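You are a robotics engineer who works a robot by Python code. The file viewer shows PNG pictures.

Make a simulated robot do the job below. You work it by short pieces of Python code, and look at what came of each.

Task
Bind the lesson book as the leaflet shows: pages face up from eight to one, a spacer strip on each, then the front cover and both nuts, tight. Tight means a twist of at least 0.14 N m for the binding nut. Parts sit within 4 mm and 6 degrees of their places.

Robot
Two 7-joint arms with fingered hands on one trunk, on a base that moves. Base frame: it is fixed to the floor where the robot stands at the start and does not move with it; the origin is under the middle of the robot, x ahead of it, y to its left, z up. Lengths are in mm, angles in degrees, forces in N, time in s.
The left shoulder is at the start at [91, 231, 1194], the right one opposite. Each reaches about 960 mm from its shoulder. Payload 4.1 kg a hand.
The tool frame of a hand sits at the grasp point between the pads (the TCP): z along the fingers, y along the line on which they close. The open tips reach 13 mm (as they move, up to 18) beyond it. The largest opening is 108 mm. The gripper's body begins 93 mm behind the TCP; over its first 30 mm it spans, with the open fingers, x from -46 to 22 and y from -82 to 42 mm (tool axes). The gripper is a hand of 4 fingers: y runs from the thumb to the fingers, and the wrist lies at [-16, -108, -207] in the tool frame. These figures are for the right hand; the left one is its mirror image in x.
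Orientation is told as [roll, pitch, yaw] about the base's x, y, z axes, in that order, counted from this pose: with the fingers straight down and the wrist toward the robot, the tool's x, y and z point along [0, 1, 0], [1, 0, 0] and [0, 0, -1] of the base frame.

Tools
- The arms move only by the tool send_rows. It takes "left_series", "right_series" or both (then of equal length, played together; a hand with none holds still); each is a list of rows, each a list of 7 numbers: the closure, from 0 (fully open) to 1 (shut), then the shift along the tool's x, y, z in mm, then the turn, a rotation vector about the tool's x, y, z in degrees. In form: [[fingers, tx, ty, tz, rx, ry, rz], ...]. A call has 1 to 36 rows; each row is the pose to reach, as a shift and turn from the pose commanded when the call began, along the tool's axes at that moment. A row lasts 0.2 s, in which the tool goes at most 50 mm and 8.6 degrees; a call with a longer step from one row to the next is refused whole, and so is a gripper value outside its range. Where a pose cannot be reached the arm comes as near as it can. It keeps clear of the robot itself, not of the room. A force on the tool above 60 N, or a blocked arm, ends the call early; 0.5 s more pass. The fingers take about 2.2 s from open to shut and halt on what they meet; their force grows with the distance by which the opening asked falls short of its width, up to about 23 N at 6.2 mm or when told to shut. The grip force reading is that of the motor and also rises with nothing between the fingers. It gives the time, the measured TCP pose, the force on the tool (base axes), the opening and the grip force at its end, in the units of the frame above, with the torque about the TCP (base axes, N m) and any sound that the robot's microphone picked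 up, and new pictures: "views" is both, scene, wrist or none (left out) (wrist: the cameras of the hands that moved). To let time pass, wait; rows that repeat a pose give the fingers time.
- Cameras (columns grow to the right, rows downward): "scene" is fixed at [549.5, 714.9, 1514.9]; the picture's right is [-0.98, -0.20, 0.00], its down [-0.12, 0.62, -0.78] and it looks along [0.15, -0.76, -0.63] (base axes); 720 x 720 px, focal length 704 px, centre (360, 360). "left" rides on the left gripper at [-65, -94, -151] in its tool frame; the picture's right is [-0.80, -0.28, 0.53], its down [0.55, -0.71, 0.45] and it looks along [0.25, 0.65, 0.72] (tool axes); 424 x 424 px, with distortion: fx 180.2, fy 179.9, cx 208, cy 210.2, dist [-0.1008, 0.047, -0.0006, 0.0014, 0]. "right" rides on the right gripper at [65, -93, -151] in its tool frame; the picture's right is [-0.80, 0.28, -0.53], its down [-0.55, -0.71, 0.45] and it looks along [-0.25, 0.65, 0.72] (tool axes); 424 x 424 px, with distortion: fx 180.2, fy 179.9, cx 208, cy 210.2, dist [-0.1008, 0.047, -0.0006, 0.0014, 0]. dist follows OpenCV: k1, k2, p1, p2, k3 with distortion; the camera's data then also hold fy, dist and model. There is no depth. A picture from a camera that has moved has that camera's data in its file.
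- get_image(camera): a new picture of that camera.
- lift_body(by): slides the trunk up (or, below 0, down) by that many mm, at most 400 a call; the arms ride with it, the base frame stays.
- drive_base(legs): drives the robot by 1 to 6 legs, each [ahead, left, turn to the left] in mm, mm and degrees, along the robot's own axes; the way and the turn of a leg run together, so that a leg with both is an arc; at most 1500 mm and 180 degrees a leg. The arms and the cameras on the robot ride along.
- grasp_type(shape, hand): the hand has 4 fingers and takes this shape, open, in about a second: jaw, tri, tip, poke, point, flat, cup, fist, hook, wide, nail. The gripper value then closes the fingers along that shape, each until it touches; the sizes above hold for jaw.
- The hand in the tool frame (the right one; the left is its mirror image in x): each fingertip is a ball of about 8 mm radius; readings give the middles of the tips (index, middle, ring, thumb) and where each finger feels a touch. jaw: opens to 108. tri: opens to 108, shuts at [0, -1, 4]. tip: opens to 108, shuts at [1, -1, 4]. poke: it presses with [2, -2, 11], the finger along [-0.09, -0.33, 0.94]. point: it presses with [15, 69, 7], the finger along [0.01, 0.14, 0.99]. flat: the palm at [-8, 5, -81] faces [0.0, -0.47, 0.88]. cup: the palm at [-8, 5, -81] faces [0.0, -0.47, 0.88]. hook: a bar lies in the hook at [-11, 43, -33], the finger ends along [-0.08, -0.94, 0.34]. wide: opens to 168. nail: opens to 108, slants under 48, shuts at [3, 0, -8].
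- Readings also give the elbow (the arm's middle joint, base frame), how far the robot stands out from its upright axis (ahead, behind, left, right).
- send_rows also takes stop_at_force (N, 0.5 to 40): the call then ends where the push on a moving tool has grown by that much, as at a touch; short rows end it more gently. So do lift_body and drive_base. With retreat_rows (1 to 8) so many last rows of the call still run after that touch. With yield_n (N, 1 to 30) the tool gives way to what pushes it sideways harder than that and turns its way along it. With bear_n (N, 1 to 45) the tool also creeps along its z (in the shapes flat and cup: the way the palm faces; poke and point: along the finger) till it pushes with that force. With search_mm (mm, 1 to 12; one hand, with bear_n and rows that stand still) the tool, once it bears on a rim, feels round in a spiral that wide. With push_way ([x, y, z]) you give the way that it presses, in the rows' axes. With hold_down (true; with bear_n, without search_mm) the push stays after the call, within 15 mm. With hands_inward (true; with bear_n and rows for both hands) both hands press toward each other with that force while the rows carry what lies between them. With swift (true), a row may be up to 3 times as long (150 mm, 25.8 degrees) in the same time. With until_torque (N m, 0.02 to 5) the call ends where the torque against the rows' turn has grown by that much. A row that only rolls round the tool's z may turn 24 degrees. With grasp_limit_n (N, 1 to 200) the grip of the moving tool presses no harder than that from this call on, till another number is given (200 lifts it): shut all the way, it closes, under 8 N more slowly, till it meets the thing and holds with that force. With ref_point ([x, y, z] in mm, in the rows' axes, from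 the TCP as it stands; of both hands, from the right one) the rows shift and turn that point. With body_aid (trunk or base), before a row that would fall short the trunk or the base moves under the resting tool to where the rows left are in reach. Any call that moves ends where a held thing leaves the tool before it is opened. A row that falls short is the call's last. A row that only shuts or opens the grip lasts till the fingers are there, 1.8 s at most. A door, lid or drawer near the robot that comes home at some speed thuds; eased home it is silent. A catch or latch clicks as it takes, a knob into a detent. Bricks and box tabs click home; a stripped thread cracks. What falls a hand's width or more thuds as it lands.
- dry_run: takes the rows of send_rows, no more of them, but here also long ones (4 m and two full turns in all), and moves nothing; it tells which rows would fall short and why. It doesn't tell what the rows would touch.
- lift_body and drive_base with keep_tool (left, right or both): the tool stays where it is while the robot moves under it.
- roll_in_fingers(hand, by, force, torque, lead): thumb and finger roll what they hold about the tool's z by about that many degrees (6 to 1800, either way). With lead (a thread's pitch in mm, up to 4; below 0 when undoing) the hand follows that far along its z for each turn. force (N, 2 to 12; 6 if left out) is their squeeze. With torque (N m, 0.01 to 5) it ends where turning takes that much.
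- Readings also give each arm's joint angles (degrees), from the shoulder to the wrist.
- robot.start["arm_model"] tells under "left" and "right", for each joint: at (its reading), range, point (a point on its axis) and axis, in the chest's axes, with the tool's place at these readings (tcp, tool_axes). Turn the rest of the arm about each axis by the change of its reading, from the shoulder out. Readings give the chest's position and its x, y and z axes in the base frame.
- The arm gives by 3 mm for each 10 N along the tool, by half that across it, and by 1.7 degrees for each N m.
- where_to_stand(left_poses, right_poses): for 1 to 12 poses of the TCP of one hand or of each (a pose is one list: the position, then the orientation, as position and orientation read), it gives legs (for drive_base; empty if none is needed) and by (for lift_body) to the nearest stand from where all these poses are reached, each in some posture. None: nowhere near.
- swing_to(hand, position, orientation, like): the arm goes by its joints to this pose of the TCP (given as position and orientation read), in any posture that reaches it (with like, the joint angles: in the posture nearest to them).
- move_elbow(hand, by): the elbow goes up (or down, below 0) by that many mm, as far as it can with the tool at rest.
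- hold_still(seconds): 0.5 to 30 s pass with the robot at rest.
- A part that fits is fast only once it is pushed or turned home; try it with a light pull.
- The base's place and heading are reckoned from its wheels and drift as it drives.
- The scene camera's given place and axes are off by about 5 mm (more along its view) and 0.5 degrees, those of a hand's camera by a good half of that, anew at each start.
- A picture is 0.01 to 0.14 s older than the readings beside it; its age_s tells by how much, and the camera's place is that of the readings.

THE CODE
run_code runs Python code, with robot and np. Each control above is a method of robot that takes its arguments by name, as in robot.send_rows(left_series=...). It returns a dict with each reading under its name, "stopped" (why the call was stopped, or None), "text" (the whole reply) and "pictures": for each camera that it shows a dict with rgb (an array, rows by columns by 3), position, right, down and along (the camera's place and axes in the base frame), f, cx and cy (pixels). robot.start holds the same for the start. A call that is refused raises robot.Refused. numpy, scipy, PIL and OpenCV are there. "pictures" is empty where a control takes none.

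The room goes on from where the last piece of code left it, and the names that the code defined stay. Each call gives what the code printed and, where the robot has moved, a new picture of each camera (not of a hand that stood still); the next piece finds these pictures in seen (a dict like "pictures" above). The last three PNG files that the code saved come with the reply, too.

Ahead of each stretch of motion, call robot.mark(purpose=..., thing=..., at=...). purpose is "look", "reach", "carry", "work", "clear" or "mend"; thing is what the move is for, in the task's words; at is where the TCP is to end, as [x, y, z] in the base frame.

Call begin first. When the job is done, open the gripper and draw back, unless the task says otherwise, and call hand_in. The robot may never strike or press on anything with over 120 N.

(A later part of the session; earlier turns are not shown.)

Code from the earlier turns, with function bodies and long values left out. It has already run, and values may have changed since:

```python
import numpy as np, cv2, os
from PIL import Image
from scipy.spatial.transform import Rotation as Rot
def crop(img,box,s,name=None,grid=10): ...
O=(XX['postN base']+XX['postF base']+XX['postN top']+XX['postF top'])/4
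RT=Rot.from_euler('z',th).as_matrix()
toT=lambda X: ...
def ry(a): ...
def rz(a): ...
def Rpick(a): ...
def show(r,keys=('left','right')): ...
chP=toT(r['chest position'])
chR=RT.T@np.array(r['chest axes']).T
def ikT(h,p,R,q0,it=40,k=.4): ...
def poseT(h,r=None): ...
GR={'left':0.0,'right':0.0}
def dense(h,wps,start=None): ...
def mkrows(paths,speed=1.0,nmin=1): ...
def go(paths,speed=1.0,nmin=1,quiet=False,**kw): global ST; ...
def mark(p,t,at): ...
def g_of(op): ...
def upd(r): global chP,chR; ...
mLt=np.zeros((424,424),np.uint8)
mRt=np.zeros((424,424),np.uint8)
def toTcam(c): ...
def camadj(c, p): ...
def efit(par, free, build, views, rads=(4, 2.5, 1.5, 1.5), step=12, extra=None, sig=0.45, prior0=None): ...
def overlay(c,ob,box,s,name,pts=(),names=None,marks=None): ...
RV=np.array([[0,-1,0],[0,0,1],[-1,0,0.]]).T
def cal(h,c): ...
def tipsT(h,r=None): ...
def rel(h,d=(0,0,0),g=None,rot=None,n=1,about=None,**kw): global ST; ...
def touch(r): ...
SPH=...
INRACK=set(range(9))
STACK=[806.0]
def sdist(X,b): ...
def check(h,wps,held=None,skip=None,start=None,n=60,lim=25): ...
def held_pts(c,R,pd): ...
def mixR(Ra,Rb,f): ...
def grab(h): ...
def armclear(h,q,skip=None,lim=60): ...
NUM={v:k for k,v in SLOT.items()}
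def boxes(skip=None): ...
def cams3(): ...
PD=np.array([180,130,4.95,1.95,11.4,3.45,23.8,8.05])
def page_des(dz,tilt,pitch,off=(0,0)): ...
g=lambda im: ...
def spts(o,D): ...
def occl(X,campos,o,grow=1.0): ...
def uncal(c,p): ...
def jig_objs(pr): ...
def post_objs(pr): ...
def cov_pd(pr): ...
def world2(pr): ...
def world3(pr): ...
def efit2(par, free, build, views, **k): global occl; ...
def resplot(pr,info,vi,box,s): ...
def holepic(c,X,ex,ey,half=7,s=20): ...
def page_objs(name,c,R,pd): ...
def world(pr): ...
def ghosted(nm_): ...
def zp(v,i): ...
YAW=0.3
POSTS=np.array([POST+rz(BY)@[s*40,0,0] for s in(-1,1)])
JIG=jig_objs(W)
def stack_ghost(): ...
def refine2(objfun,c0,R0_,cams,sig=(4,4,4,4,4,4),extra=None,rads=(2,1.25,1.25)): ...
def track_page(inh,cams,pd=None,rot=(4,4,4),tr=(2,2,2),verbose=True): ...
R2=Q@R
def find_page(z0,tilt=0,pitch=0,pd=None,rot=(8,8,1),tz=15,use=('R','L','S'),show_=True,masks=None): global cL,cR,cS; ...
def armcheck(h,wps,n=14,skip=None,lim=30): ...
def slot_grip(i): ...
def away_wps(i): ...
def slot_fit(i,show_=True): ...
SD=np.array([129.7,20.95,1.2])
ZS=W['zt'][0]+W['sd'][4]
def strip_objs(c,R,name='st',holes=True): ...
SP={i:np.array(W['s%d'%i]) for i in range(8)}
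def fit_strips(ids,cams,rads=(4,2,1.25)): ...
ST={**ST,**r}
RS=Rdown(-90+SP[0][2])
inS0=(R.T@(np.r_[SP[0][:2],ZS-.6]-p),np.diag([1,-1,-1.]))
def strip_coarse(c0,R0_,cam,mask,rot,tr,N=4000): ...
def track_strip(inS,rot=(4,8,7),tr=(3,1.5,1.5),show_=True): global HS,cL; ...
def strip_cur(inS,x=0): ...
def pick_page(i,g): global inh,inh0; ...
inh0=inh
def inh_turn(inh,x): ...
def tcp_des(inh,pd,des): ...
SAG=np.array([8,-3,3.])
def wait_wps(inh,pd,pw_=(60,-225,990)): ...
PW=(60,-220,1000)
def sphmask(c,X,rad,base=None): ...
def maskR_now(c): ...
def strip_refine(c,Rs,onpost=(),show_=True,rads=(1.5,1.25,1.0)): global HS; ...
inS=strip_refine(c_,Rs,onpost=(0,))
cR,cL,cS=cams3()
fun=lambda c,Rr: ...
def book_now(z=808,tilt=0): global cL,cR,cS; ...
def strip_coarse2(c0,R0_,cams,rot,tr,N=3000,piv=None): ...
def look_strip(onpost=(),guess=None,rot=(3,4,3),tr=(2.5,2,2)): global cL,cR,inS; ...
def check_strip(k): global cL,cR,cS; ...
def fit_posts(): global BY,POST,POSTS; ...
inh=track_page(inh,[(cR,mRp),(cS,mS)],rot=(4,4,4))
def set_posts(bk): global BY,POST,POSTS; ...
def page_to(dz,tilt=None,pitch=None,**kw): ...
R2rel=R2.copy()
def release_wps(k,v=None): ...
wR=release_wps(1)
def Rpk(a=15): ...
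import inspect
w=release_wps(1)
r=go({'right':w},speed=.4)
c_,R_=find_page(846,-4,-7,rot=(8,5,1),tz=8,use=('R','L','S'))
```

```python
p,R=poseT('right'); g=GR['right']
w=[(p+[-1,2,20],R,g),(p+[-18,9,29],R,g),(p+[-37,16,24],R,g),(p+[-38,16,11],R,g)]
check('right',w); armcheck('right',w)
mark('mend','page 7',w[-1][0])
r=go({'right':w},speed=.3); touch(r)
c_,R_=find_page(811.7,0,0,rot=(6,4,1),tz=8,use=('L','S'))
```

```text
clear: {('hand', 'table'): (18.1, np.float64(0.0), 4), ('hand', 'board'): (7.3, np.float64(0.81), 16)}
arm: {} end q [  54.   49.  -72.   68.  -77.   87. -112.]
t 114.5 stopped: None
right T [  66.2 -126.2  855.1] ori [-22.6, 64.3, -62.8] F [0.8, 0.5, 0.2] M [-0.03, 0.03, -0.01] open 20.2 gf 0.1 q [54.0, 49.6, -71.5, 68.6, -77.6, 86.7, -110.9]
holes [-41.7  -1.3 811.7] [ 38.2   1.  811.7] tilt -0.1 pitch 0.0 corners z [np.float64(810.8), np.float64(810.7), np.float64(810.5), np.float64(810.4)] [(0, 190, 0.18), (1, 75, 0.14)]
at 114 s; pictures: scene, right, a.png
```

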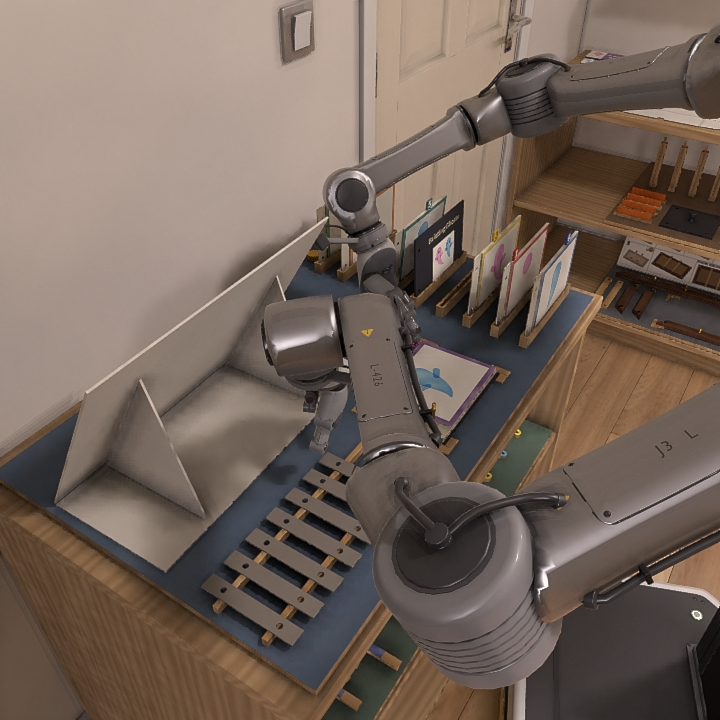

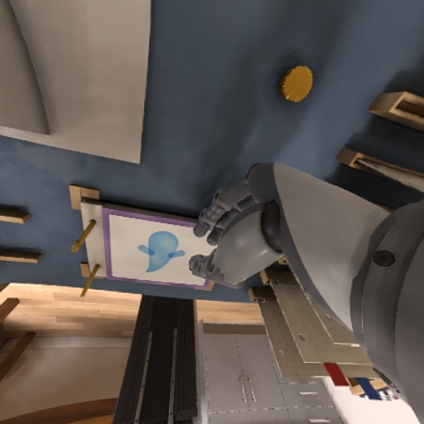

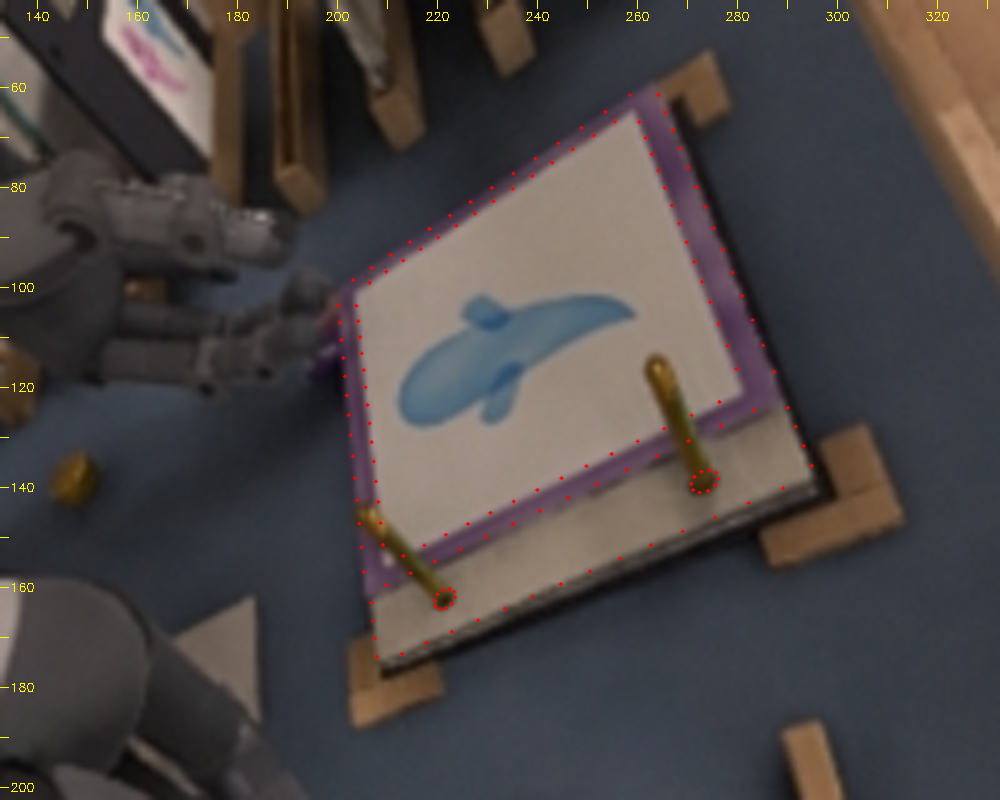

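```python
STACK[0]=816
q0=np.array(ST['right_joint angles'],float)
for dz in(-12,-22,-32):
  for tilt,pitch in((15,-6),(17,-6),(13,-6),(15,-2)):
    p,R=tcp_des(inh,PD,page_des(dz,tilt,pitch)); q,e,mg=ikT('right',p,R,q0,it=20,k=0)
    X=p+SPH[:,:3]@R.T; hb={k:round(float((sdist(X,b)-SPH[:,3]).min())) for k,b in boxes().items() if (sdist(X,b)-SPH[:,3]).min()<30}
    print(dz,tilt,pitch,p.round(),q.round(),armclear('right',q,lim=30),hb)
ob=fit_strips([1,2,3],[(cL,mLt)])
overlay(cL,ob,(180,200,424,424),4,'a.png');
```

```text
-12 15 -6 [  49. -131.  888.] [  43.   54.  -63.   70.  -61.   84. -114.] {'pg5': (11, 6), 'tab5': (20, 4)} {'pg4': 18, 'pg5': 18}
-12 17 -6 [  49. -130.  893.] [  44.   54.  -64.   71.  -62.   84. -111.] {'pg5': (19, 6), 'tab5': (29, 4)} {'pg4': 20, 'pg5': 26}
-12 13 -6 [  50. -133.  883.] [  42.   53.  -63.   69.  -60.   84. -116.] {'pg5': (4, 6), 'tab5': (11, 4), 'tab7': (29, 6)} {'pg4': 14, 'pg5': 10}
-12 15 -2 [  52. -131.  884.] [  43.   52.  -64.   66.  -59.   87. -115.] {'pg5': (3, 5), 'pg7': (23, 6), 'tab5': (8, 4), 'tab7': (21, 6)} {'pg4': 18, 'pg5': 8}
-22 15 -6 [  49. -131.  878.] [  42.   53.  -63.   69.  -61.   84. -115.] {'pg5': (3, 6), 'tab5': (12, 4), 'tab7': (29, 6)} {'stack': 27, 'pg4': 14, 'pg5': 11}
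-22 17 -6 [  49. -130.  883.] [  43.   54.  -64.   70.  -62.   84. -112.] {'pg5': (11, 6), 'tab5': (21, 4)} {'pg4': 20, 'pg5': 19}
-22 13 -6 [  50. -133.  873.] [  41.   53.  -63.   68.  -61.   83. -117.] {'pg4': (23, 4), 'pg5': (-3, 6), 'tab5': (4, 4), 'tab7': (28, 6)} {'table': 29, 'stack': 22, 'pg4': 9, 'pg5': 4}
-22 15 -2 [  52. -131.  874.] [  43.   51.  -64.   64.  -59.   87. -116.] {'pg4': (23, 4), 'pg5': (-6, 5), 'pg7': (20, 6), 'tab5': (1, 4), 'tab7': (21, 6)} {'table': 28, 'stack': 22, 'pg4': 14, 'pg5': 3}
-32 15 -6 [  49. -131.  868.] [  42.   52.  -64.   68.  -62.   83. -116.] {'pg4': (23, 4), 'pg5': (-3, 6), 'pg7': (30, 6), 'tab5': (5, 4), 'tab7': (29, 6)} {'table': 24, 'stack': 18, 'pg4': 10, 'pg5': 7}
-32 17 -6 [  49. -130.  873.] [  43.   53.  -64.   69.  -62.   84. -113.] {'pg5': (3, 6), 'tab5': (14, 4)} {'table': 30, 'stack': 23, 'pg4': 16, 'pg5': 14}
-32 13 -6 [  50. -133.  863.] [  41.   52.  -63.   66.  -61.   83. -118.] {'pg4': (15, 4), 'pg5': (-12, 5), 'pg7': (29, 6), 'tab5': (-3, 4), 'tab7': (29, 6)} {'table': 19, 'stack': 14, 'pg4': 5, 'pg5': 1}
-32 15 -2 [  52. -131.  864.] [  42.   50.  -64.   63.  -60.   87. -117.] {'pg4': (16, 4), 'pg5': (-14, 5), 'pg7': (20, 6), 'tab5': (-5, 4), 'tab7': (21, 6)} {'table': 18, 'stack': 14, 'pg4': 12, 'pg5': 1}
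{1: array([-12.9, 133.3,   0.7]), 2: array([-13.1, 169.5,   0.2]), 3: array([-13.4, 207.9,   0.2])} [(0, 98, 0.11)]
at 114 s; pictures: a.png
```

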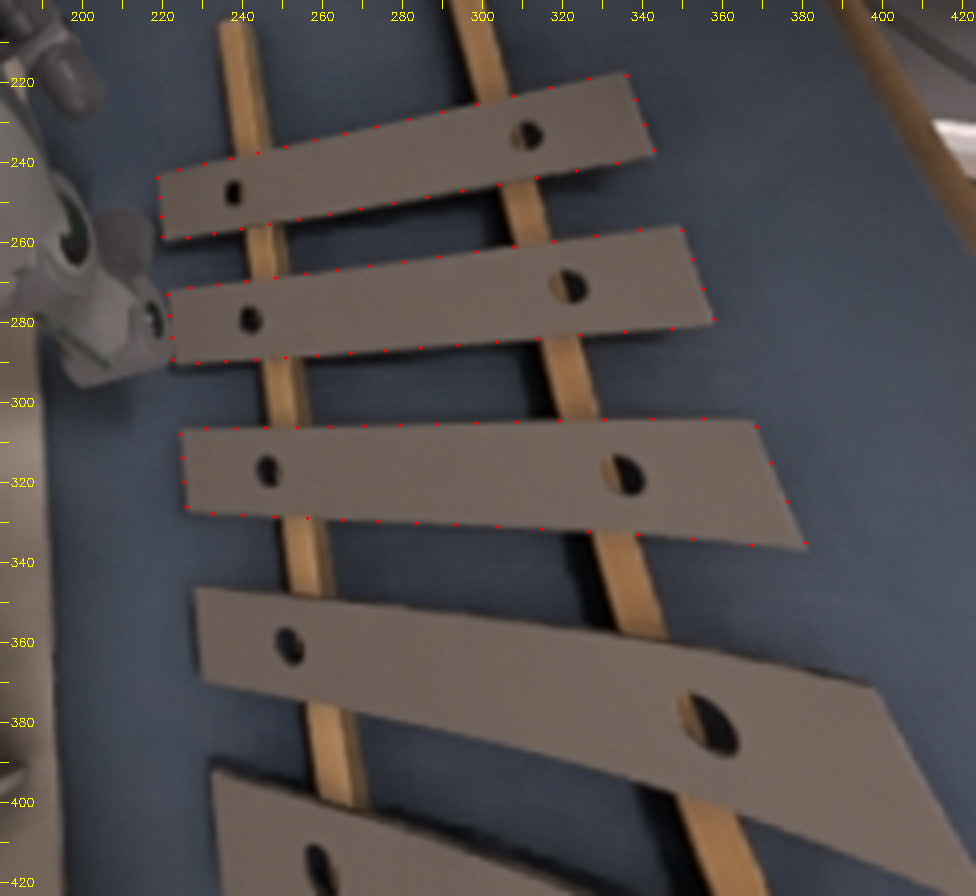

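```python
print(ST['left_fingertips'],ST['left_opening'],ST.get('left_touch'))
print('inS0',inS0,'inS',inS, np.degrees(Rot.from_matrix(inS0[1].T@inS[1]).as_rotvec()))
LEAN=11
def strip_pose(i,dz=0):
    R=rz(SP[i][2])@ry(LEAN)@RS; return np.array([SP[i][0]-3.5,SP[i][1]-2,813.0+dz]),R
def to_strip_wps(i):
    p,R=poseT('left'); t,Rt=strip_pose(i); g=g_of(25)
    return [((p+t)/2*[1,1,0]+[0,0,max(p[2]-6,850)],mixR(R,Rt,.6),g),(t+[0,0,17],Rt,g)]
p,R=poseT('right'); g=slot_grip(0); go_=g_of(28)
wR=[(p+[14,-8,25],R,go_),(p+[22,-22,85],mixR(R,Rpk(),.15),go_),(np.array([(p[0]+g[0])/2+10,-290,1015.]),mixR(R,Rpk(),.65),go_),(g+[0,-14,72],Rpk(),go_),(g+[0,-4,24],Rpk(),go_)]
wL=to_strip_wps(1)
check('right',wR); armcheck('right',wR); check('left',wL); armcheck('left',wL)
rows=mkrows({'right':wR,'left':wL},.85); print(len(rows['right_series'])); print(robot.dry_run(**rows)['text'][:900])
```

```text
[[-1.0, 23.4, -7.0], [8.8, -4.1, -50.8], [26.2, -7.7, -60.1], [-0.2, -23.9, -9.3]] 29.1 [[3.2, 9.1, 0.0], None, None, [4.1, -12.0, -1.2]]
inS0 (array([-2. , -1.7, -3.3]), array([[ 1.,  0.,  0.],
       [ 0., -1.,  0.],
       [ 0.,  0., -1.]])) inS (array([-4.6, -2.4,  3.2]), array([[ 0.9,  0.1, -0.3],
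       [ 0.1, -1. , -0. ],
       [-0.3,  0. , -0.9]])) [ -1.2 -20.   -3.8]
clear: {('hand', 'board'): (10.0, np.float64(0.02), 16), ('hand', 'stack'): (22.8, np.float64(0.0), 0), ('hand', 'tab0'): (-8.2, np.float64(1.0), 0), ('hand', 'pg0'): (-7.6, np.float64(1.0), 1)}
arm: {} end q [  83.  127. -130.  144. -164.   32.  -74.]
clear: {('hand', 'table'): (11.8, np.float64(1.0), 1)}
arm: {} end q [ 54.  38. -65.  93. 100. -69. -52.]
16
every row is in reach
left fingertips at the last pose, as now bent (base frame): [[662.0, 86.0, 837.0], [689.0, 105.0, 878.0], [708.0, 103.0, 884.0], [680.0, 130.0, 839.0]]
right fingertips at the last pose, as now bent (base frame): [[438.0, -374.0, 941.0], [432.0, -391.0, 936.0], [395.0, -412.0, 994.0], [401.0, -370.0, 939.0]]
at 114 s; pictures: scene
```

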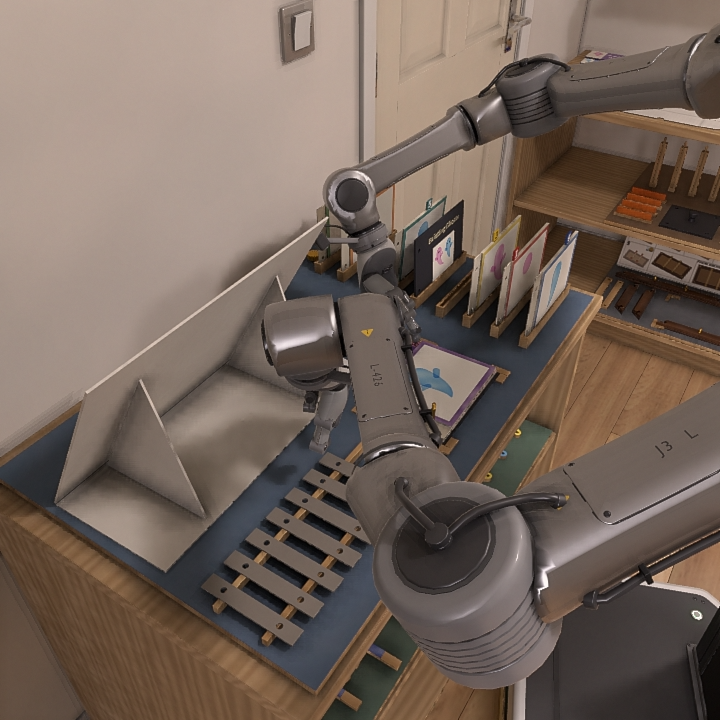

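```python
am=robot.start['arm_model']['right']
print([j['range'] for j in am['joints']] if 'joints' in am else am.keys())
print(chP, toT(ST['right_elbow']) if 'right_elbow' in ST else [k for k in ST if 'elbow' in k])
_,Rh=tcp_des(inh_turn(inh0,SAG),PD,page_des(10,12,-6)); pw_=np.array(PW,float)
w2=wR+[(g,Rpk(),go_),(g+[0,0,36],Rpk(),go_),(np.array([g[0]+(pw_[0]-g[0])*.08,-365,1082]),mixR(Rpk(),Rh,.05),go_),(np.array([g[0]+(pw_[0]-g[0])*.6,-275,1070]),mixR(Rpk(),Rh,.55),go_),(pw_,Rh,go_)]
rows=mkrows({'right':w2},1.0); print(len(rows['right_series'])); print(robot.dry_run(**rows)['text'][:900])
q=np.array(ST['right_joint angles'],float); at,_,_=dense('right',w2)
for f in np.linspace(0,1,16):
    p_,R_,_=at(f); q,e,mg=ikT('right',p_,R_,q,it=10,k=0); print(p_.round(),q.round(),e,mg)
```

```text
dict_keys(['at', 'range', 'point', 'axis', 'slides', 'tcp', 'tool_axes'])
[-476.6 -133.7 1267.5] [  27.8 -427.8 1147.6]
29
right hand would fall short: row 16, 17, 26, 27, 28, 29 (row 16: joint 1, 4 at its end (1 is at the shoulder); short by 42.0 mm and 1.0 degrees; another posture of the arm reaches the last pose; with body_aid the robot looks for a place from which the rows are in reach)
right fingertips at the last pose, as now bent (base frame): [[611.0, -239.0, 981.0], [599.0, -252.0, 984.0], [639.0, -304.0, 1013.0], [609.0, -242.0, 1018.0]]
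[  66. -126.  855.] [  54.   49.  -72.   68.  -77.   87. -112.] 1.8056473880745216e-13 28.302352995980343
[  88. -144.  928.] [  58.   58.  -69.   78.  -79.   87. -109.] 6.491445784264185e-13 27.85252126049687
[  75. -182.  976.] [  59.   70.  -66.   97.  -85.   81. -103.] 2.53226483313972e-13 33.928349726745
[  36. -245. 1008.] [ 56.  87. -63. 118. -93.  72. -99.] 3.4744735151045925e-13 25.85554794853283
[  -5. -313. 1014.] [  48.  107.  -62.  134. -103.   54.  -98.] 3.0886993791233216e-13 9.569259084300597
[ -47. -384. 1007.] [  40.  125.  -71.  144. -123.   31.  -91.] 1.5667834466746894e-10 0.4576296830802846
[ -70. -420.  972.] [  59.  129. -104.  144. -164.   28.  -69.] 66.292460814018 0.0
[ -70. -409.  946.] [  81.  127. -128.  144. -164.   33.  -73.] 48.6292141764875 0.0
[ -67. -395. 1027.] [  65.  136.  -97.  144. -130.   27.  -98.] 53.77493948040992 0.0
[ -57. -359. 1082.] [  61.  134.  -78.  144. -102.   36. -110.] 33.88151558781329 0.0
[ -39. -330. 1080.] [  60.  120.  -70.  138.  -87.   51. -112.] 6.033138640635213e-13 5.99177710659211
[ -15. -301. 1076.] [  60.  106.  -68.  126.  -77.   65. -113.] 2.643087177019086e-13 18.012179300472155
[   7. -276. 1070.] [  61.   95.  -69.  113.  -69.   76. -115.] 1.8788980598850317e-13 31.013011059729422
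[  26. -255. 1057.] [  60.   85.  -72.  100.  -62.   85. -117.] 2.457821499131481e-13 30.157842580569238
[  43. -236. 1032.] [  59.   75.  -75.   86.  -55.   93. -119.] 2.073027233082743e-13 22.00289803398138
[  60. -220. 1000.] [  57.   64.  -79.   70.  -49.  102. -123.] 1.445384775897478e-13 12.833155149405783
at 114 s; pictures: scene
```

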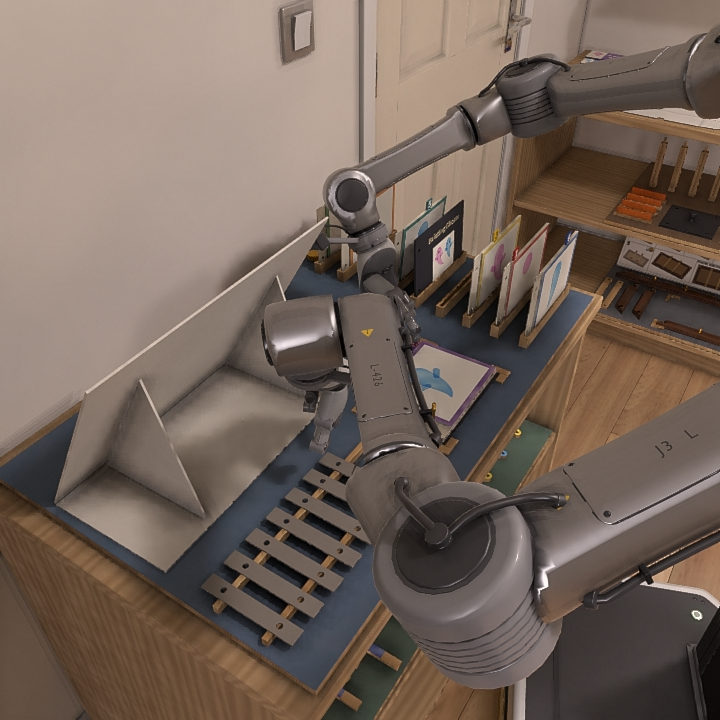

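```python
print(am['range'],am['slides'],am['point'][:4])
print([k for k in ST if 'trunk' in k or 'body' in k or 'lift' in k], [ (k,robot.start[k]) for k in robot.start if 'trunk' in k or 'body' in k or 'lift' in k])
print([l for l in ST['text'].split('\n') if 'runk' in l])
def sim(h,wps,dzt=0,n=16,k=.4,q=None,start=None):
    global chP
    ch0=chP.copy(); chP=chP+[0,0,dzt]
    q=np.array(ST[h+'_joint angles'],float) if q is None else q; at,_,_=dense(h,wps,start)
    for j,f in enumerate(np.linspace(0,1,n*3)):
        p_,R_,_=at(f); q,e,mg=ikT(h,p_,R_,q,it=10,k=k)
        if j%3==2: print(p_.round(),q.round(),round(e,1),round(mg),armclear(h,q,lim=20))
    chP=ch0
sim('right',w2,0); print(); sim('right',w2,120)
```

```text
[[-66.0, 170.0], [-23.0, 147.0], [-147.0, 147.0], [2.0, 144.0], [-164.0, 164.0], [-115.0, 115.0], [-172.0, 172.0]] [False, False, False, False, False, False, False] [[66.1, -162.9, 0.9], [58.4, -236.1, 2.4], [42.2, -349.4, -7.0], [32.0, -619.0, -14.6]]
['trunk travel left (down, up)'] [('trunk travel left (down, up)', [-675.0, 265.0])]
['trunk travel left (down, up): [-774.0, 166.0]']
[  84. -138.  899.] [  58.   54.  -72.   72.  -76.   87. -111.] 0.0 28 {}
[  85. -162.  959.] [  62.   65.  -72.   89.  -81.   82. -106.] 0.0 33 {}
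[  55. -215.  996.] [  62.   80.  -70.  109.  -88.   74. -101.] 0.0 35 {}
[  15. -279. 1014.] [ 58.  97. -68. 127. -97.  63. -98.] 0.0 17 {}
[ -24. -346. 1012.] [  50.  116.  -71.  139. -110.   44.  -97.] 0.0 5 {}
[ -64. -413.  999.] [  50.  131.  -88.  144. -140.   25.  -85.] 28.7 0 {}
[ -70. -413.  941.] [  88.  129. -135.  144. -164.   31.  -81.] 24.9 0 {}
[ -69. -408.  974.] [  86.  135. -126.  144. -146.   30.  -96.] 26.6 0 {}
[ -65. -387. 1050.] [  75.  139. -100.  144. -116.   32. -112.] 45.6 0 {}
[ -53. -352. 1082.] [  74.  130.  -86.  144.  -98.   45. -112.] 13.6 0 {}
[ -34. -324. 1079.] [  73.  117.  -83.  136.  -86.   56. -112.] 0.0 8 {}
[ -11. -297. 1075.] [  73.  105.  -82.  124.  -76.   65. -114.] 0.0 20 {}
[  10. -273. 1069.] [  72.   94.  -83.  112.  -66.   74. -117.] 0.0 32 {}
[  27. -253. 1055.] [  70.   85.  -86.   99.  -58.   81. -119.] 0.0 34 {}
[  44. -235. 1031.] [  67.   75.  -88.   86.  -50.   89. -123.] 0.0 26 {}
[  60. -220. 1000.] [  64.   65.  -92.   71.  -42.   98. -127.] 0.0 17 {}

[  84. -138.  899.] [  51.   44.  -74.   57.  -80.   81. -120.] 0.0 34 {}
[  85. -162.  959.] [  54.   58.  -74.   80.  -87.   73. -110.] 0.0 42 {}
[  55. -215.  996.] [  53.   72.  -74.  103.  -98.   65. -101.] 0.0 41 {}
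[  15. -279. 1014.] [  48.   87.  -73.  122. -114.   55.  -92.] 0.0 22 {}
[ -24. -346. 1012.] [  37.  100.  -73.  135. -137.   44.  -80.] 0.0 9 {}
[ -64. -413.  999.] [  16.  109.  -68.  144. -164.   40.  -54.] 76.2 0 {}
[ -70. -413.  941.] [ -15.   97.  -42.  141. -164.   46.  -56.] 143.0 0 {}
[ -69. -408.  974.] [ -50.   80.    6.  136. -160.   37.  -94.] 0.0 4 {}
[ -65. -387. 1050.] [ -57.   82.   26.  141. -141.   44. -103.] 0.0 3 {}
[ -53. -352. 1082.] [ -42.   88.   22.  140. -123.   54. -103.] 0.0 4 {}
[ -34. -324. 1079.] [ -10.   93.   -8.  131. -106.   60. -106.] 0.0 13 {}
[ -11. -297. 1075.] [  11.   82.  -21.  119.  -97.   77. -111.] 0.0 25 {}
[  10. -273. 1069.] [  22.   74.  -31.  106.  -90.   87. -114.] 0.0 28 {}
[  27. -253. 1055.] [  31.   67.  -40.   91.  -83.   94. -117.] 0.0 21 {}
[  44. -235. 1031.] [  38.   60.  -50.   74.  -75.   99. -122.] 0.0 16 {}
[  60. -220. 1000.] [  43.   51.  -62.   53.  -67.  106. -129.] 0.0 9 {}
at 114 s; pictures: none, as the robot has not moved
```

```python
def bestq(h,p,R,seeds,dzt=0):
    global chP
    ch0=chP.copy(); chP=chP+[0,0,dzt]; best=None
    for s in seeds:
        q,e,mg=ikT(h,p,R,np.array(s,float),it=70,k=1.0)
        if e<.5 and (best is None or mg>best[1]): best=(q,mg)
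    chP=ch0
    return (best[0].round().astype(int).tolist(),round(best[1])) if best else None
seeds=[[100,120,-125,135,-130,40,-90],[70,110,-100,130,-130,40,-90],[130,125,-130,135,-110,40,-120]]
for dzt in(-100,0,80,160):
  for a in(5,15,28):
    for pit in(-10,0,8):
        R=ry(pit)@Rpk(a)
        print(dzt,a,pit,bestq('right',g,R,seeds,dzt),bestq('right',g+[0,0,32],R,seeds,dzt),bestq('right',g+[0,110,40],R,seeds,dzt))
```

```text
-100 5 -10 None None None
-100 5 0 None None None
-100 5 8 None None None
-100 15 -10 None None None
-100 15 0 None None None
-100 15 8 ([58, 134, -94, 143, -117, 23, -110], 1) ([56, 139, -91, 143, -101, 22, -125], 1) None
-100 28 -10 None None None
-100 28 0 ([65, 138, -114, 139, -116, 1, -120], 5) ([35, 140, -92, 140, -103, -13, -126], 4) None
-100 28 8 ([24, 134, -81, 137, -105, -10, -117], 7) ([84, 147, -122, 137, -77, 24, -160], 0) None
0 5 -10 None None None
0 5 0 None None None
0 5 8 None None None
0 15 -10 None None None
0 15 0 None ([101, 140, -141, 143, -145, 31, -106], 1) None
0 15 8 ([101, 127, -146, 139, -146, 30, -96], 1) ([74, 125, -117, 143, -144, 28, -89], 1) None
0 28 -10 None None None
0 28 0 None ([95, 139, -144, 134, -131, 8, -116], 3) None
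0 28 8 None ([79, 128, -130, 134, -129, 7, -105], 10) None
80 5 -10 None None None
80 5 0 None None None
80 5 8 ([4, 98, -53, 139, -164, 50, -74], 0) ([23, 104, -71, 143, -163, 49, -70], 1) None
80 15 -10 None None None
80 15 0 None None None
80 15 8 ([-31, 96, -18, 134, -163, 35, -76], 1) None None
80 28 -10 None None None
80 28 0 None None ([-34, 73, -4, 142, -160, 42, -90], 2)
80 28 8 ([-46, 90, -4, 127, -161, 16, -77], 3) None ([-23, 85, -15, 140, -154, 41, -80], 4)
160 5 -10 None None None
160 5 0 None None None
160 5 8 ([-22, 78, -26, 127, -163, 48, -96], 1) ([-16, 87, -33, 132, -163, 49, -87], 1) None
160 15 -10 None None None
160 15 0 ([-41, 63, -4, 122, -161, 31, -113], 3) ([-42, 69, -3, 128, -163, 34, -104], 1) None
160 15 8 ([-34, 72, -12, 120, -152, 33, -109], 12) ([-35, 79, -11, 125, -153, 34, -101], 11) ([-7, 75, -36, 135, -162, 57, -86], 2)
160 28 -10 None None None
160 28 0 ([-42, 65, -7, 112, -144, 10, -120], 20) ([-45, 70, -4, 119, -154, 13, -106], 10) ([-36, 52, -4, 128, -153, 35, -119], 11)
160 28 8 ([-37, 73, -14, 111, -134, 12, -121], 29) ([-41, 77, -9, 116, -136, 14, -114], 25) ([-30, 61, -10, 127, -147, 39, -111], 17)
at 114 s; pictures: none, as the robot has not moved
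```

```python
print([(k,ST[k]) for k in ST if 'stand' in k or 'base' in k or 'out' in k])
print(np.degrees(np.arctan2(chR[1,0],chR[0,0])))
def margins(du,dv,dz,dth,poses):
    global chP,chR
    c0,r0=chP.copy(),chR.copy(); chP=chP+[du,dv,dz]; chR=rz(dth)@chR; out=[]
    for h,p,R,s in poses:
        q,e,mg=ikT(h,p,R,np.array(s,float),it=45,k=1.0); out.append(round(mg) if e<.5 else -int(e))
    chP,chR=c0,r0; return out
sp=[70,100,-100,125,-120,45,-90]; st=[45,54,-64,70,-62,84,-114]
pth=tcp_des(inh,PD,page_des(-20,15,-6))
poses=[('right',slot_grip(0),Rpk(),sp),('right',slot_grip(0)+[0,20,160],Rpk(),sp),('right',slot_grip(1),Rpk(),sp),('right',slot_grip(1)+[0,20,160],Rpk(),sp),('right',slot_grip(2),Rpk(),sp),('right',slot_grip(2)+[0,20,160],Rpk(),sp),
 ('right',slot_grip(8),Rpk(),st),('right',*pth,st),('right',pw_,Rh,st)]
for du,dv,dz,dth in[(0,0,0,0),(-40,0,0,0),(-40,0,-60,0),(-70,0,-60,0),(-70,0,-120,0),(-100,0,0,0),(-130,0,0,0),(-40,60,-60,0),(0,100,-60,0),(0,150,-60,0),(-40,100,-100,0),(-40,-80,-60,0),(-70,-80,-100,0),(0,0,-60,-15),(0,0,-200,0),(-40,0,-200,0)]:
    print((du,dv,dz,dth),margins(du,dv,dz,dth,poses))
```

```text
[('stands out', [705.0, 289.0, 476.0, 534.0]), ("left joints allow a turn about the tool's z of", [170.0, -150.0]), ("right joints allow a turn about the tool's z of", [60.0, -60.0])]
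21.95210543051713
(0, 0, 0, 0) [-134, -61, -59, 1, 1, 9, 11, 35, 16]
(-40, 0, 0, 0) [-72, -5, -10, 7, 11, 16, 1, 31, 10]
(-40, 0, -60, 0) [1, 1, 8, 9, 17, 17, 5, 30, 7]
(-70, 0, -60, 0) [5, 5, 13, 13, 23, 21, -7, 27, 3]
(-70, 0, -120, 0) [5, 8, 14, 15, 22, 23, 1, 26, 1]
(-100, 0, 0, 0) [-1, 8, 13, 17, 28, 26, -88, 23, -2]
(-130, 0, 0, 0) [7, 13, 22, 22, 37, 31, -189, 16, -64]
(-40, 60, -60, 0) [11, -31, 17, 5, 25, 14, -33, 28, 4]
(0, 100, -60, 0) [9, -112, 16, -40, 22, 4, -38, 31, 7]
(0, 150, -60, 0) [13, -123, 17, -61, 20, 0, -92, 29, 4]
(-40, 100, -100, 0) [10, -62, 3, 1, 3, 9, -62, 26, 1]
(-40, -80, -60, 0) [-88, -56, 1, 3, 11, 11, 21, 32, 10]
(-70, -80, -100, 0) [-33, 1, 6, 10, 16, 18, 14, 28, 3]
(0, 0, -60, -15) [-11, -5, 8, 7, 17, 16, 9, 29, 7]
(0, 0, -200, 0) [-28, 3, 4, 9, 12, 16, 14, 30, 4]
(-40, 0, -200, 0) [2, 8, 10, 14, 18, 20, 8, 26, 0]
at 114 s; pictures: none, as the robot has not moved
```

```python
print('start at',toT([0,0,0]),[(k,ST[k]) for k in ST if 'base' in k.lower() or 'head' in k.lower() or 'place' in k.lower()]); print([l for l in ST['text'].split('\n') if 'base' in l.lower()][:6])
ps=[('right',slot_grip(0),Rpk(),sp),('right',slot_grip(0)+[0,0,36],Rpk(),sp),('right',slot_grip(0)+[5,44,164],Rpk(),sp),('right',slot_grip(0)+[0,-14,72],Rpk(),sp)]
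for du in(-100,-130,-160):
  print([((du,dv),margins(du,dv,0,0,ps)) for dv in(-50,0,40,80)])
```

```text
start at [-597.8 -219.7    0. ] [('robot x, y, heading', [139.0, 37.5, 0.0])]
[]
[((-100, -50), [5, 5, 3, 6]), ((-100, 0), [-1, 9, 7, 12]), ((-100, 40), [-12, 15, 11, 17]), ((-100, 80), [5, 22, 12, 20])]
[((-130, -50), [10, 11, 8, 11]), ((-130, 0), [7, 15, 12, 17]), ((-130, 40), [5, 20, 16, 22]), ((-130, 80), [10, 26, 16, 8])]
[((-160, -50), [16, 16, 14, 17]), ((-160, 0), [15, 20, 17, 22]), ((-160, 40), [16, 25, 20, 27]), ((-160, 80), [21, 31, 20, 5])]
at 114 s; pictures: none, as the robot has not moved
```

```python
BK=RT.T@np.array([160.,0,0]); print(BK)
def drive(d,**kw):
    global ST
    r=robot.drive_base(legs=[[d,0,0]],**kw); ST={**ST,**r}; upd(r); show(r); print(r['robot x, y, heading'],chP); return r
p,R=poseT('right'); g=slot_grip(0); go_=g_of(28); top=g+BK+[0,-14,72]
wR=[(p+[14,-8,25],R,go_),(p+[22,-22,85],mixR(R,Rpk(),.15),go_),(np.array([top[0]+5,-270,1005.]),mixR(R,Rpk(),.65),go_),(top,Rpk(),go_)]
check('right',wR); armcheck('right',wR)
mark('reach','page 6',g+[0,-4,24])
r=go({'right':wR},speed=.85)
r=drive(-160)
```

```text
[148.4  59.7   0. ]
clear: {('hand', 'board'): (9.9, np.float64(0.02), 16), ('hand', 'stack'): (22.8, np.float64(0.0), 0)}
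arm: {} end q [  40.  111.  -65.  130. -132.   33.  -89.]
t 117.7 stopped: None
right T [  79.1 -363.1  992.5] ori [15.0, -0.3, -21.7] F [-0.7, 0.6, 0.4] M [-0.03, 0.0, -0.08] open 27.7 gf 0.1 q [39.2, 111.6, -63.2, 131.1, -132.4, 33.6, -88.0]
t 119.7 stopped: None
left T [-107.9   69.8  858.4] ori [3.7, 8.3, -90.0] F [0.1, 0.1, -0.6] M [0.01, 0.0, -0.03] open 29.1 gf 0.0 q [54.9, 39.5, -67.5, 103.4, 72.2, -58.8, -22.4]
right T [ -70.7 -424.2  992.2] ori [14.9, -0.3, -21.7] F [0.7, -0.7, -0.2] M [0.0, 0.04, 0.01] open 27.7 gf 0.0 q [39.3, 111.4, -63.2, 131.0, -132.2, 33.8, -88.2]
[-23.7, 35.1, 0.2] [-628.2 -196.1 1266.4]
at 120 s; pictures: scene, right, left
```

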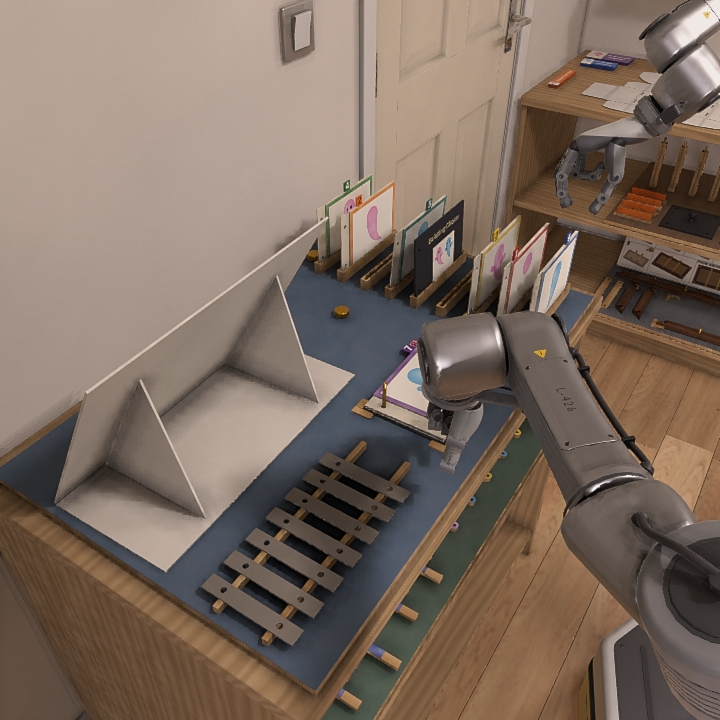

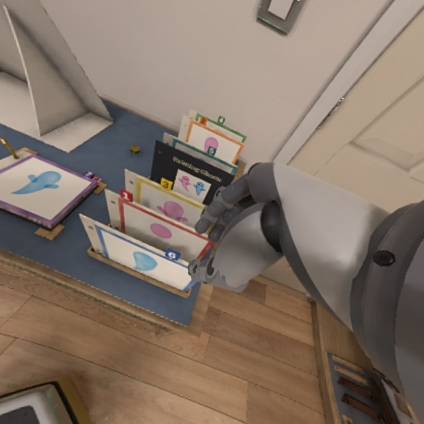

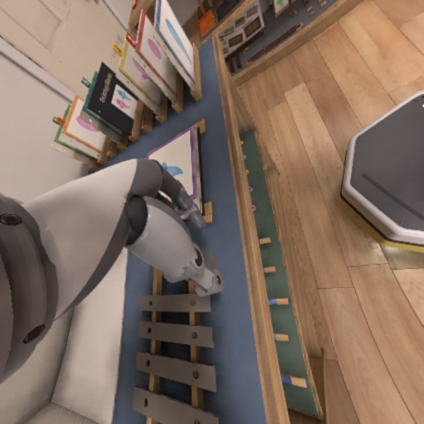

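```python
c1,R1,gp=slot_fit(0,show_=False); print(c1,np.degrees(Rot.from_matrix(R1@RV.T).as_rotvec()))
c=grab('right'); overlay(c,page_objs('pg',c1,R1,PD),(60,180,240,320),5,'b.png');
```

```text
grip point [ -70.5 -411.4  919.1] [(0, 121, 0.29)]
[ -67.3 -355.8  869.2] [ 0.  -1.6  0.7]
at 120 s; pictures: b.png
```

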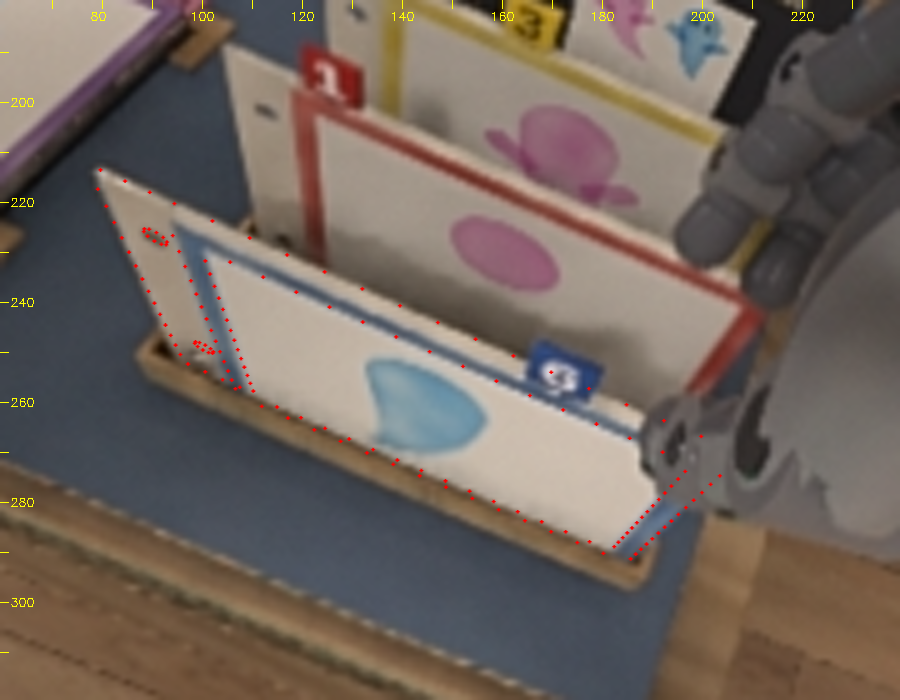

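```python
def pick2(i,g,c1,R1,force=10):
    global inh,inh0
    tgt=g+[1.5,-.6,1.0]; p,_=poseT('right')
    mark('reach','page %s'%NUM[i] if i!=4 else 'front cover',tgt)
    w=([(tgt+[0,-4,26],Rpk(),GR['right'])] if p[2]-tgt[2]>45 else [])+[(tgt,Rpk(),GR['right'])]
    r=go({'right':w},speed=.35); touch(r)
    if r['stopped']: return r
    r=rel('right',g=1.0,hold=4,grasp_limit_n=force); touch(r); print(r['right_fingertips'])
    p,R=poseT('right'); inh=(R.T@(c1-p),R.T@R1); inh0=inh; INRACK.discard(i)
    return r
r=pick2(0,gp,c1,R1)
```

```text
t 121.2 stopped: None
right T [ -68.  -412.3  920.1] ori [14.8, -0.3, -21.6] F [-0.4, 0.3, 0.5] M [0.04, 0.01, 0.04] open 27.7 gf 0.0 q [34.1, 101.2, -64.2, 129.0, -147.7, 38.0, -78.2]
t 123.9 stopped: None
right T [ -67.9 -412.4  920. ] ori [14.8, -0.3, -21.6] F [-1.0, -0.2, 0.1] M [-0.02, -0.02, -0.02] open 0.3 gf 10.1 q [34.1, 101.2, -64.2, 129.0, -147.8, 38.1, -78.2]
   right_touch [[10.4, 0.1, 5.6], [-9.5, -0.6, 4.4], None, [0.6, -4.3, 3.2]]
[[9.9, 4.9, 4.6], [-9.1, 6.4, 3.0], [-26.9, -5.6, -71.6], [0.6, -11.0, 3.2]]
at 124 s; pictures: scene, right
```

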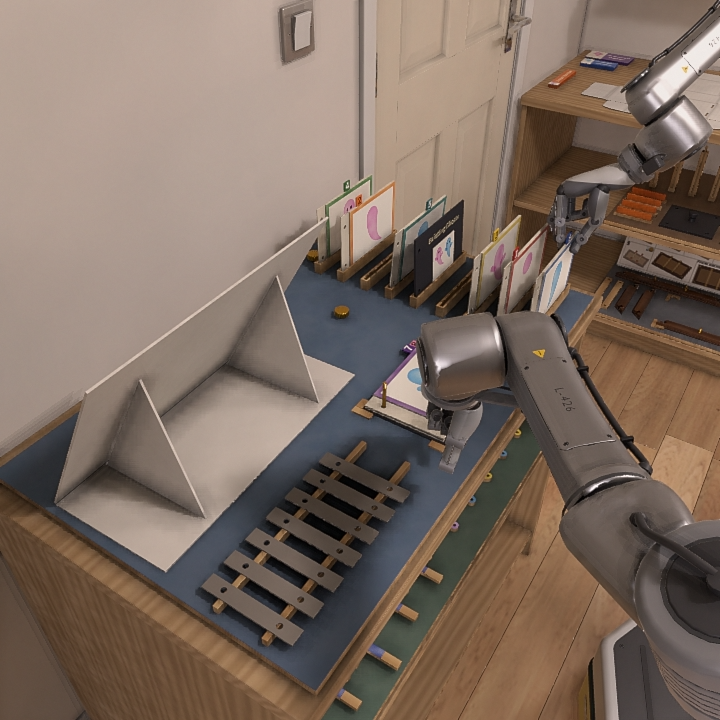

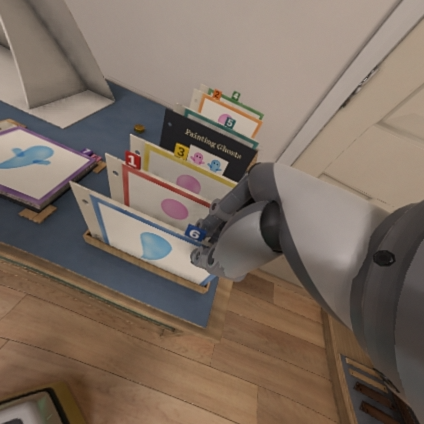

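```python
p,R=poseT('right'); _,Rh=tcp_des(inh_turn(inh,SAG),PD,page_des(10,12,-6)); end=np.array(PW)-BK+[0,0,45]
wR=[(p+[0,0,40],R,1.),(p+[-1,6,88],mixR(R,Rh,.03),1.),(p+[-8,62,126],mixR(R,Rh,.45),1.),(end,Rh,1.)]
for dr in(0,10,18):
    check('right',wR,held_pts(*inh_turn(inh,[0,0,dr]),PD),skip=0)
armcheck('right',wR)
rows=mkrows({'right':wR},.6); print(len(rows['right_series']),robot.dry_run(**rows)['text'][:200])
print((p+held_pts(*inh_turn(inh,[0,0,18]),PD)@R.T)[:,2].min())
```

```text
clear: {('hand', 'pg1'): (18.5, np.float64(0.0), 5), ('held', 'table'): (0.3, np.float64(0.0), 56)}
clear: {('hand', 'pg1'): (18.5, np.float64(0.0), 5), ('held', 'table'): (-23.2, np.float64(0.0), 0)}
clear: {('hand', 'pg1'): (18.5, np.float64(0.0), 5), ('held', 'table'): (-39.1, np.float64(0.0), 0)}
arm: {} end q [  56.   65.  -69.   72.  -51.  107. -117.]
24 every row is in reach
right fingertips at the last pose, as now bent (base frame): [[451.0, -235.0, 1038.0], [439.0, -251.0, 1041.0], [487.0, -311.0, 1054.0], [449.0, -241.0, 1056.0]]
764.7577170638206
at 124 s; pictures: scene
```

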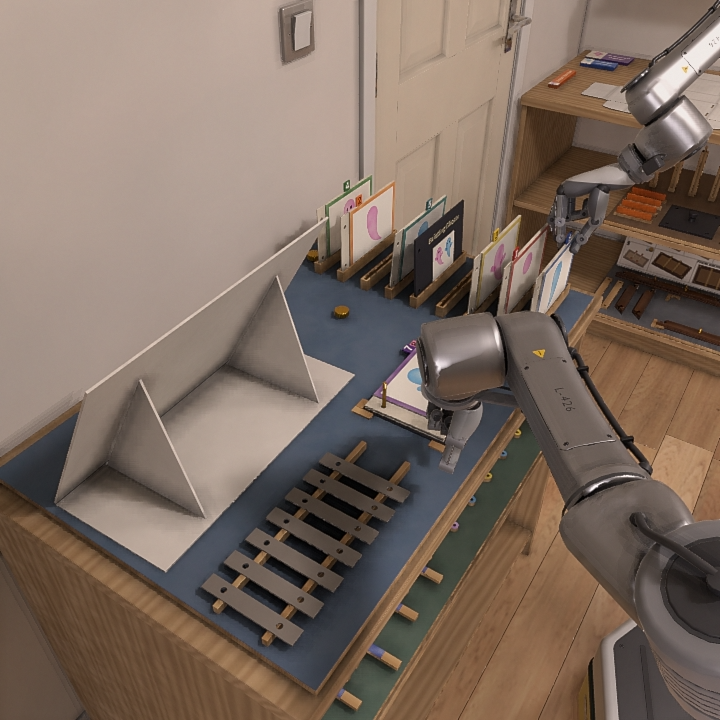

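```python
mark('carry','page 6',PW)
r=go({'right':wR},speed=.6); touch(r)
if not r['stopped']:
    r=drive(139.0-ST['robot x, y, heading'][0]); touch(r)
```

```text
t 129.2 stopped: None
right T [ -87.9 -279.8 1043.5] ori [-92.9, 80.3, -133.2] F [0.0, -0.6, 0.2] M [-0.04, 0.02, 0.02] open 1.7 gf 9.8 q [55.5, 65.5, -68.3, 73.3, -51.6, 107.5, -116.1]
   right_touch [[9.5, 0.2, 4.9], [-9.9, 1.0, 5.2], None, [1.5, -5.4, 1.9]]
t 131.5 stopped: None
left T [ 45.6 129.7 858.4] ori [3.7, 8.2, -90.1] F [0.2, 0.0, 0.3] M [-0.05, -0.03, 0.01] open 29.1 gf 0.1 q [54.8, 39.6, -67.5, 103.9, 71.9, -58.9, -22.1]
right T [  64.9 -218.8 1045.2] ori [-92.4, 80.4, -132.7] F [-0.2, 0.7, -1.2] M [-0.05, -0.04, 0.02] open 1.5 gf 10.1 q [55.5, 65.6, -68.3, 73.4, -51.6, 107.4, -116.1]
[143.6, 34.7, 0.1] [-473.7 -133.2 1268. ]
   right_touch [[8.3, 0.0, 5.5], [-10.4, 1.4, 4.8], None, [0.5, -5.2, 1.5]]
at 131 s; pictures: scene, right, left
```

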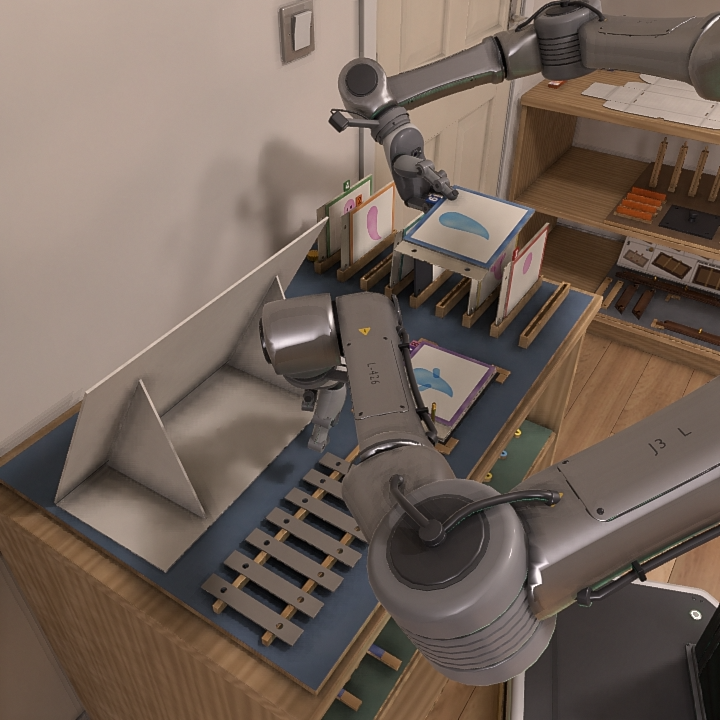

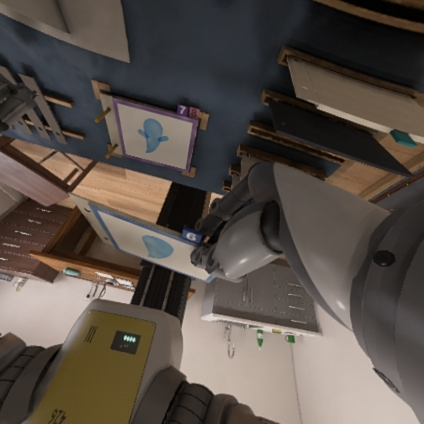

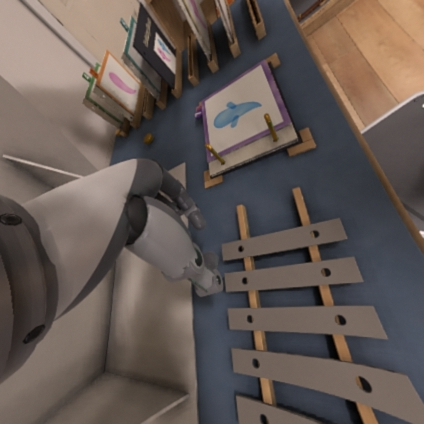

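```python
print(O,np.degrees(np.arctan2(RT[1,0],RT[0,0])), list(JIG))
```

```text
[636.6 -19.2   0. ] -21.90626881668514 ['ja0', 'jb0', 'ja1', 'jb1', 'ja2', 'jb2', 'ja3', 'jb3']
at 131 s; pictures: none, as the robot has not moved
```

```python
SCN=dict(cS)   # the scene camera's pose in the table frame stays as it is
def grab(h):
    g=robot.get_image(camera=h); c=cal(h,toTcam(g['pictures'][h]))
    if h=='scene': c={**c,**{k:SCN[k] for k in('position','right','down','along')}}
    return c
def camT(c,x):
    Q=rz(x[2]); d=dict(c); d['position']=Q@c['position']+[x[0],x[1],0]
    for k in('right','down','along'): d[k]=Q@c[k]
    return d
def known(page,ids):
    ob={**JIG,**page_objs('pg',page[0],page[1],PD)}
    for i in ids: ob.update(strip_objs(np.r_[SP[i][:2],ZS-SD[2]/2],rz(SP[i][2]),'s%d'%i,holes=False))
    return ob
def drift(cams,ob,rads=(5,3,1.5,1.25)):
    par={'x':np.zeros(3)}; fr={'x':[6,6,1]}
    for i in range(len(cams)): par['c%d'%i]=np.zeros(6); fr['c%d'%i]=[.3]*3+[.06]*3
    pr,info=efit(par,fr,lambda pr:ob,[((lambda pr,c=c,i=i:camT(camadj(c,pr['c%d'%i]),pr['x'])),m,None) for i,(c,m) in enumerate(cams)],rads=rads,step=9)
    print(np.round(pr['x'],2).tolist(),info['sd']['x'].round(2).tolist(),info['stat']); return pr['x']
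TOP=(c_,R_); ob=known(TOP,[1,2,3])
cLold,cRold=cL,cR
x_old=drift([(cLold,mLt)],ob); drift([(cRold,mRt)],ob)
cR,cL,cS=cams3(); HOLD_PAGE=True
x_new=drift([(cL,mLt)],ob); drift([(cR,maskR_now(cR))],ob); x_b=drift([(cL,mLt),(cR,maskR_now(cR))],ob)
Image.fromarray(np.hstack([overlay(camT(cL,x_b),ob,(180,40,360,300),3,None,pts=POSTS),overlay(camT(cR,x_b),ob,(70,50,220,245),4,None,pts=POSTS)])).save('a.png')
```

```text
[-0.39, -0.02, -0.09] [0.41, 0.34, 0.07] [(0, 209, 0.17)]
[0.28, -1.45, -0.02] [0.5, 0.48, 0.14] [(0, 45, 0.3)]
[0.14, 0.68, -0.34] [0.41, 0.34, 0.07] [(0, 222, 0.15)]
[-0.19, 0.3, -0.41] [0.52, 0.5, 0.09] [(0, 162, 0.21)]
[-0.03, 0.53, -0.37] [0.31, 0.28, 0.05] [(0, 223, 0.16), (1, 166, 0.21)]
at 131 s; pictures: a.png
```

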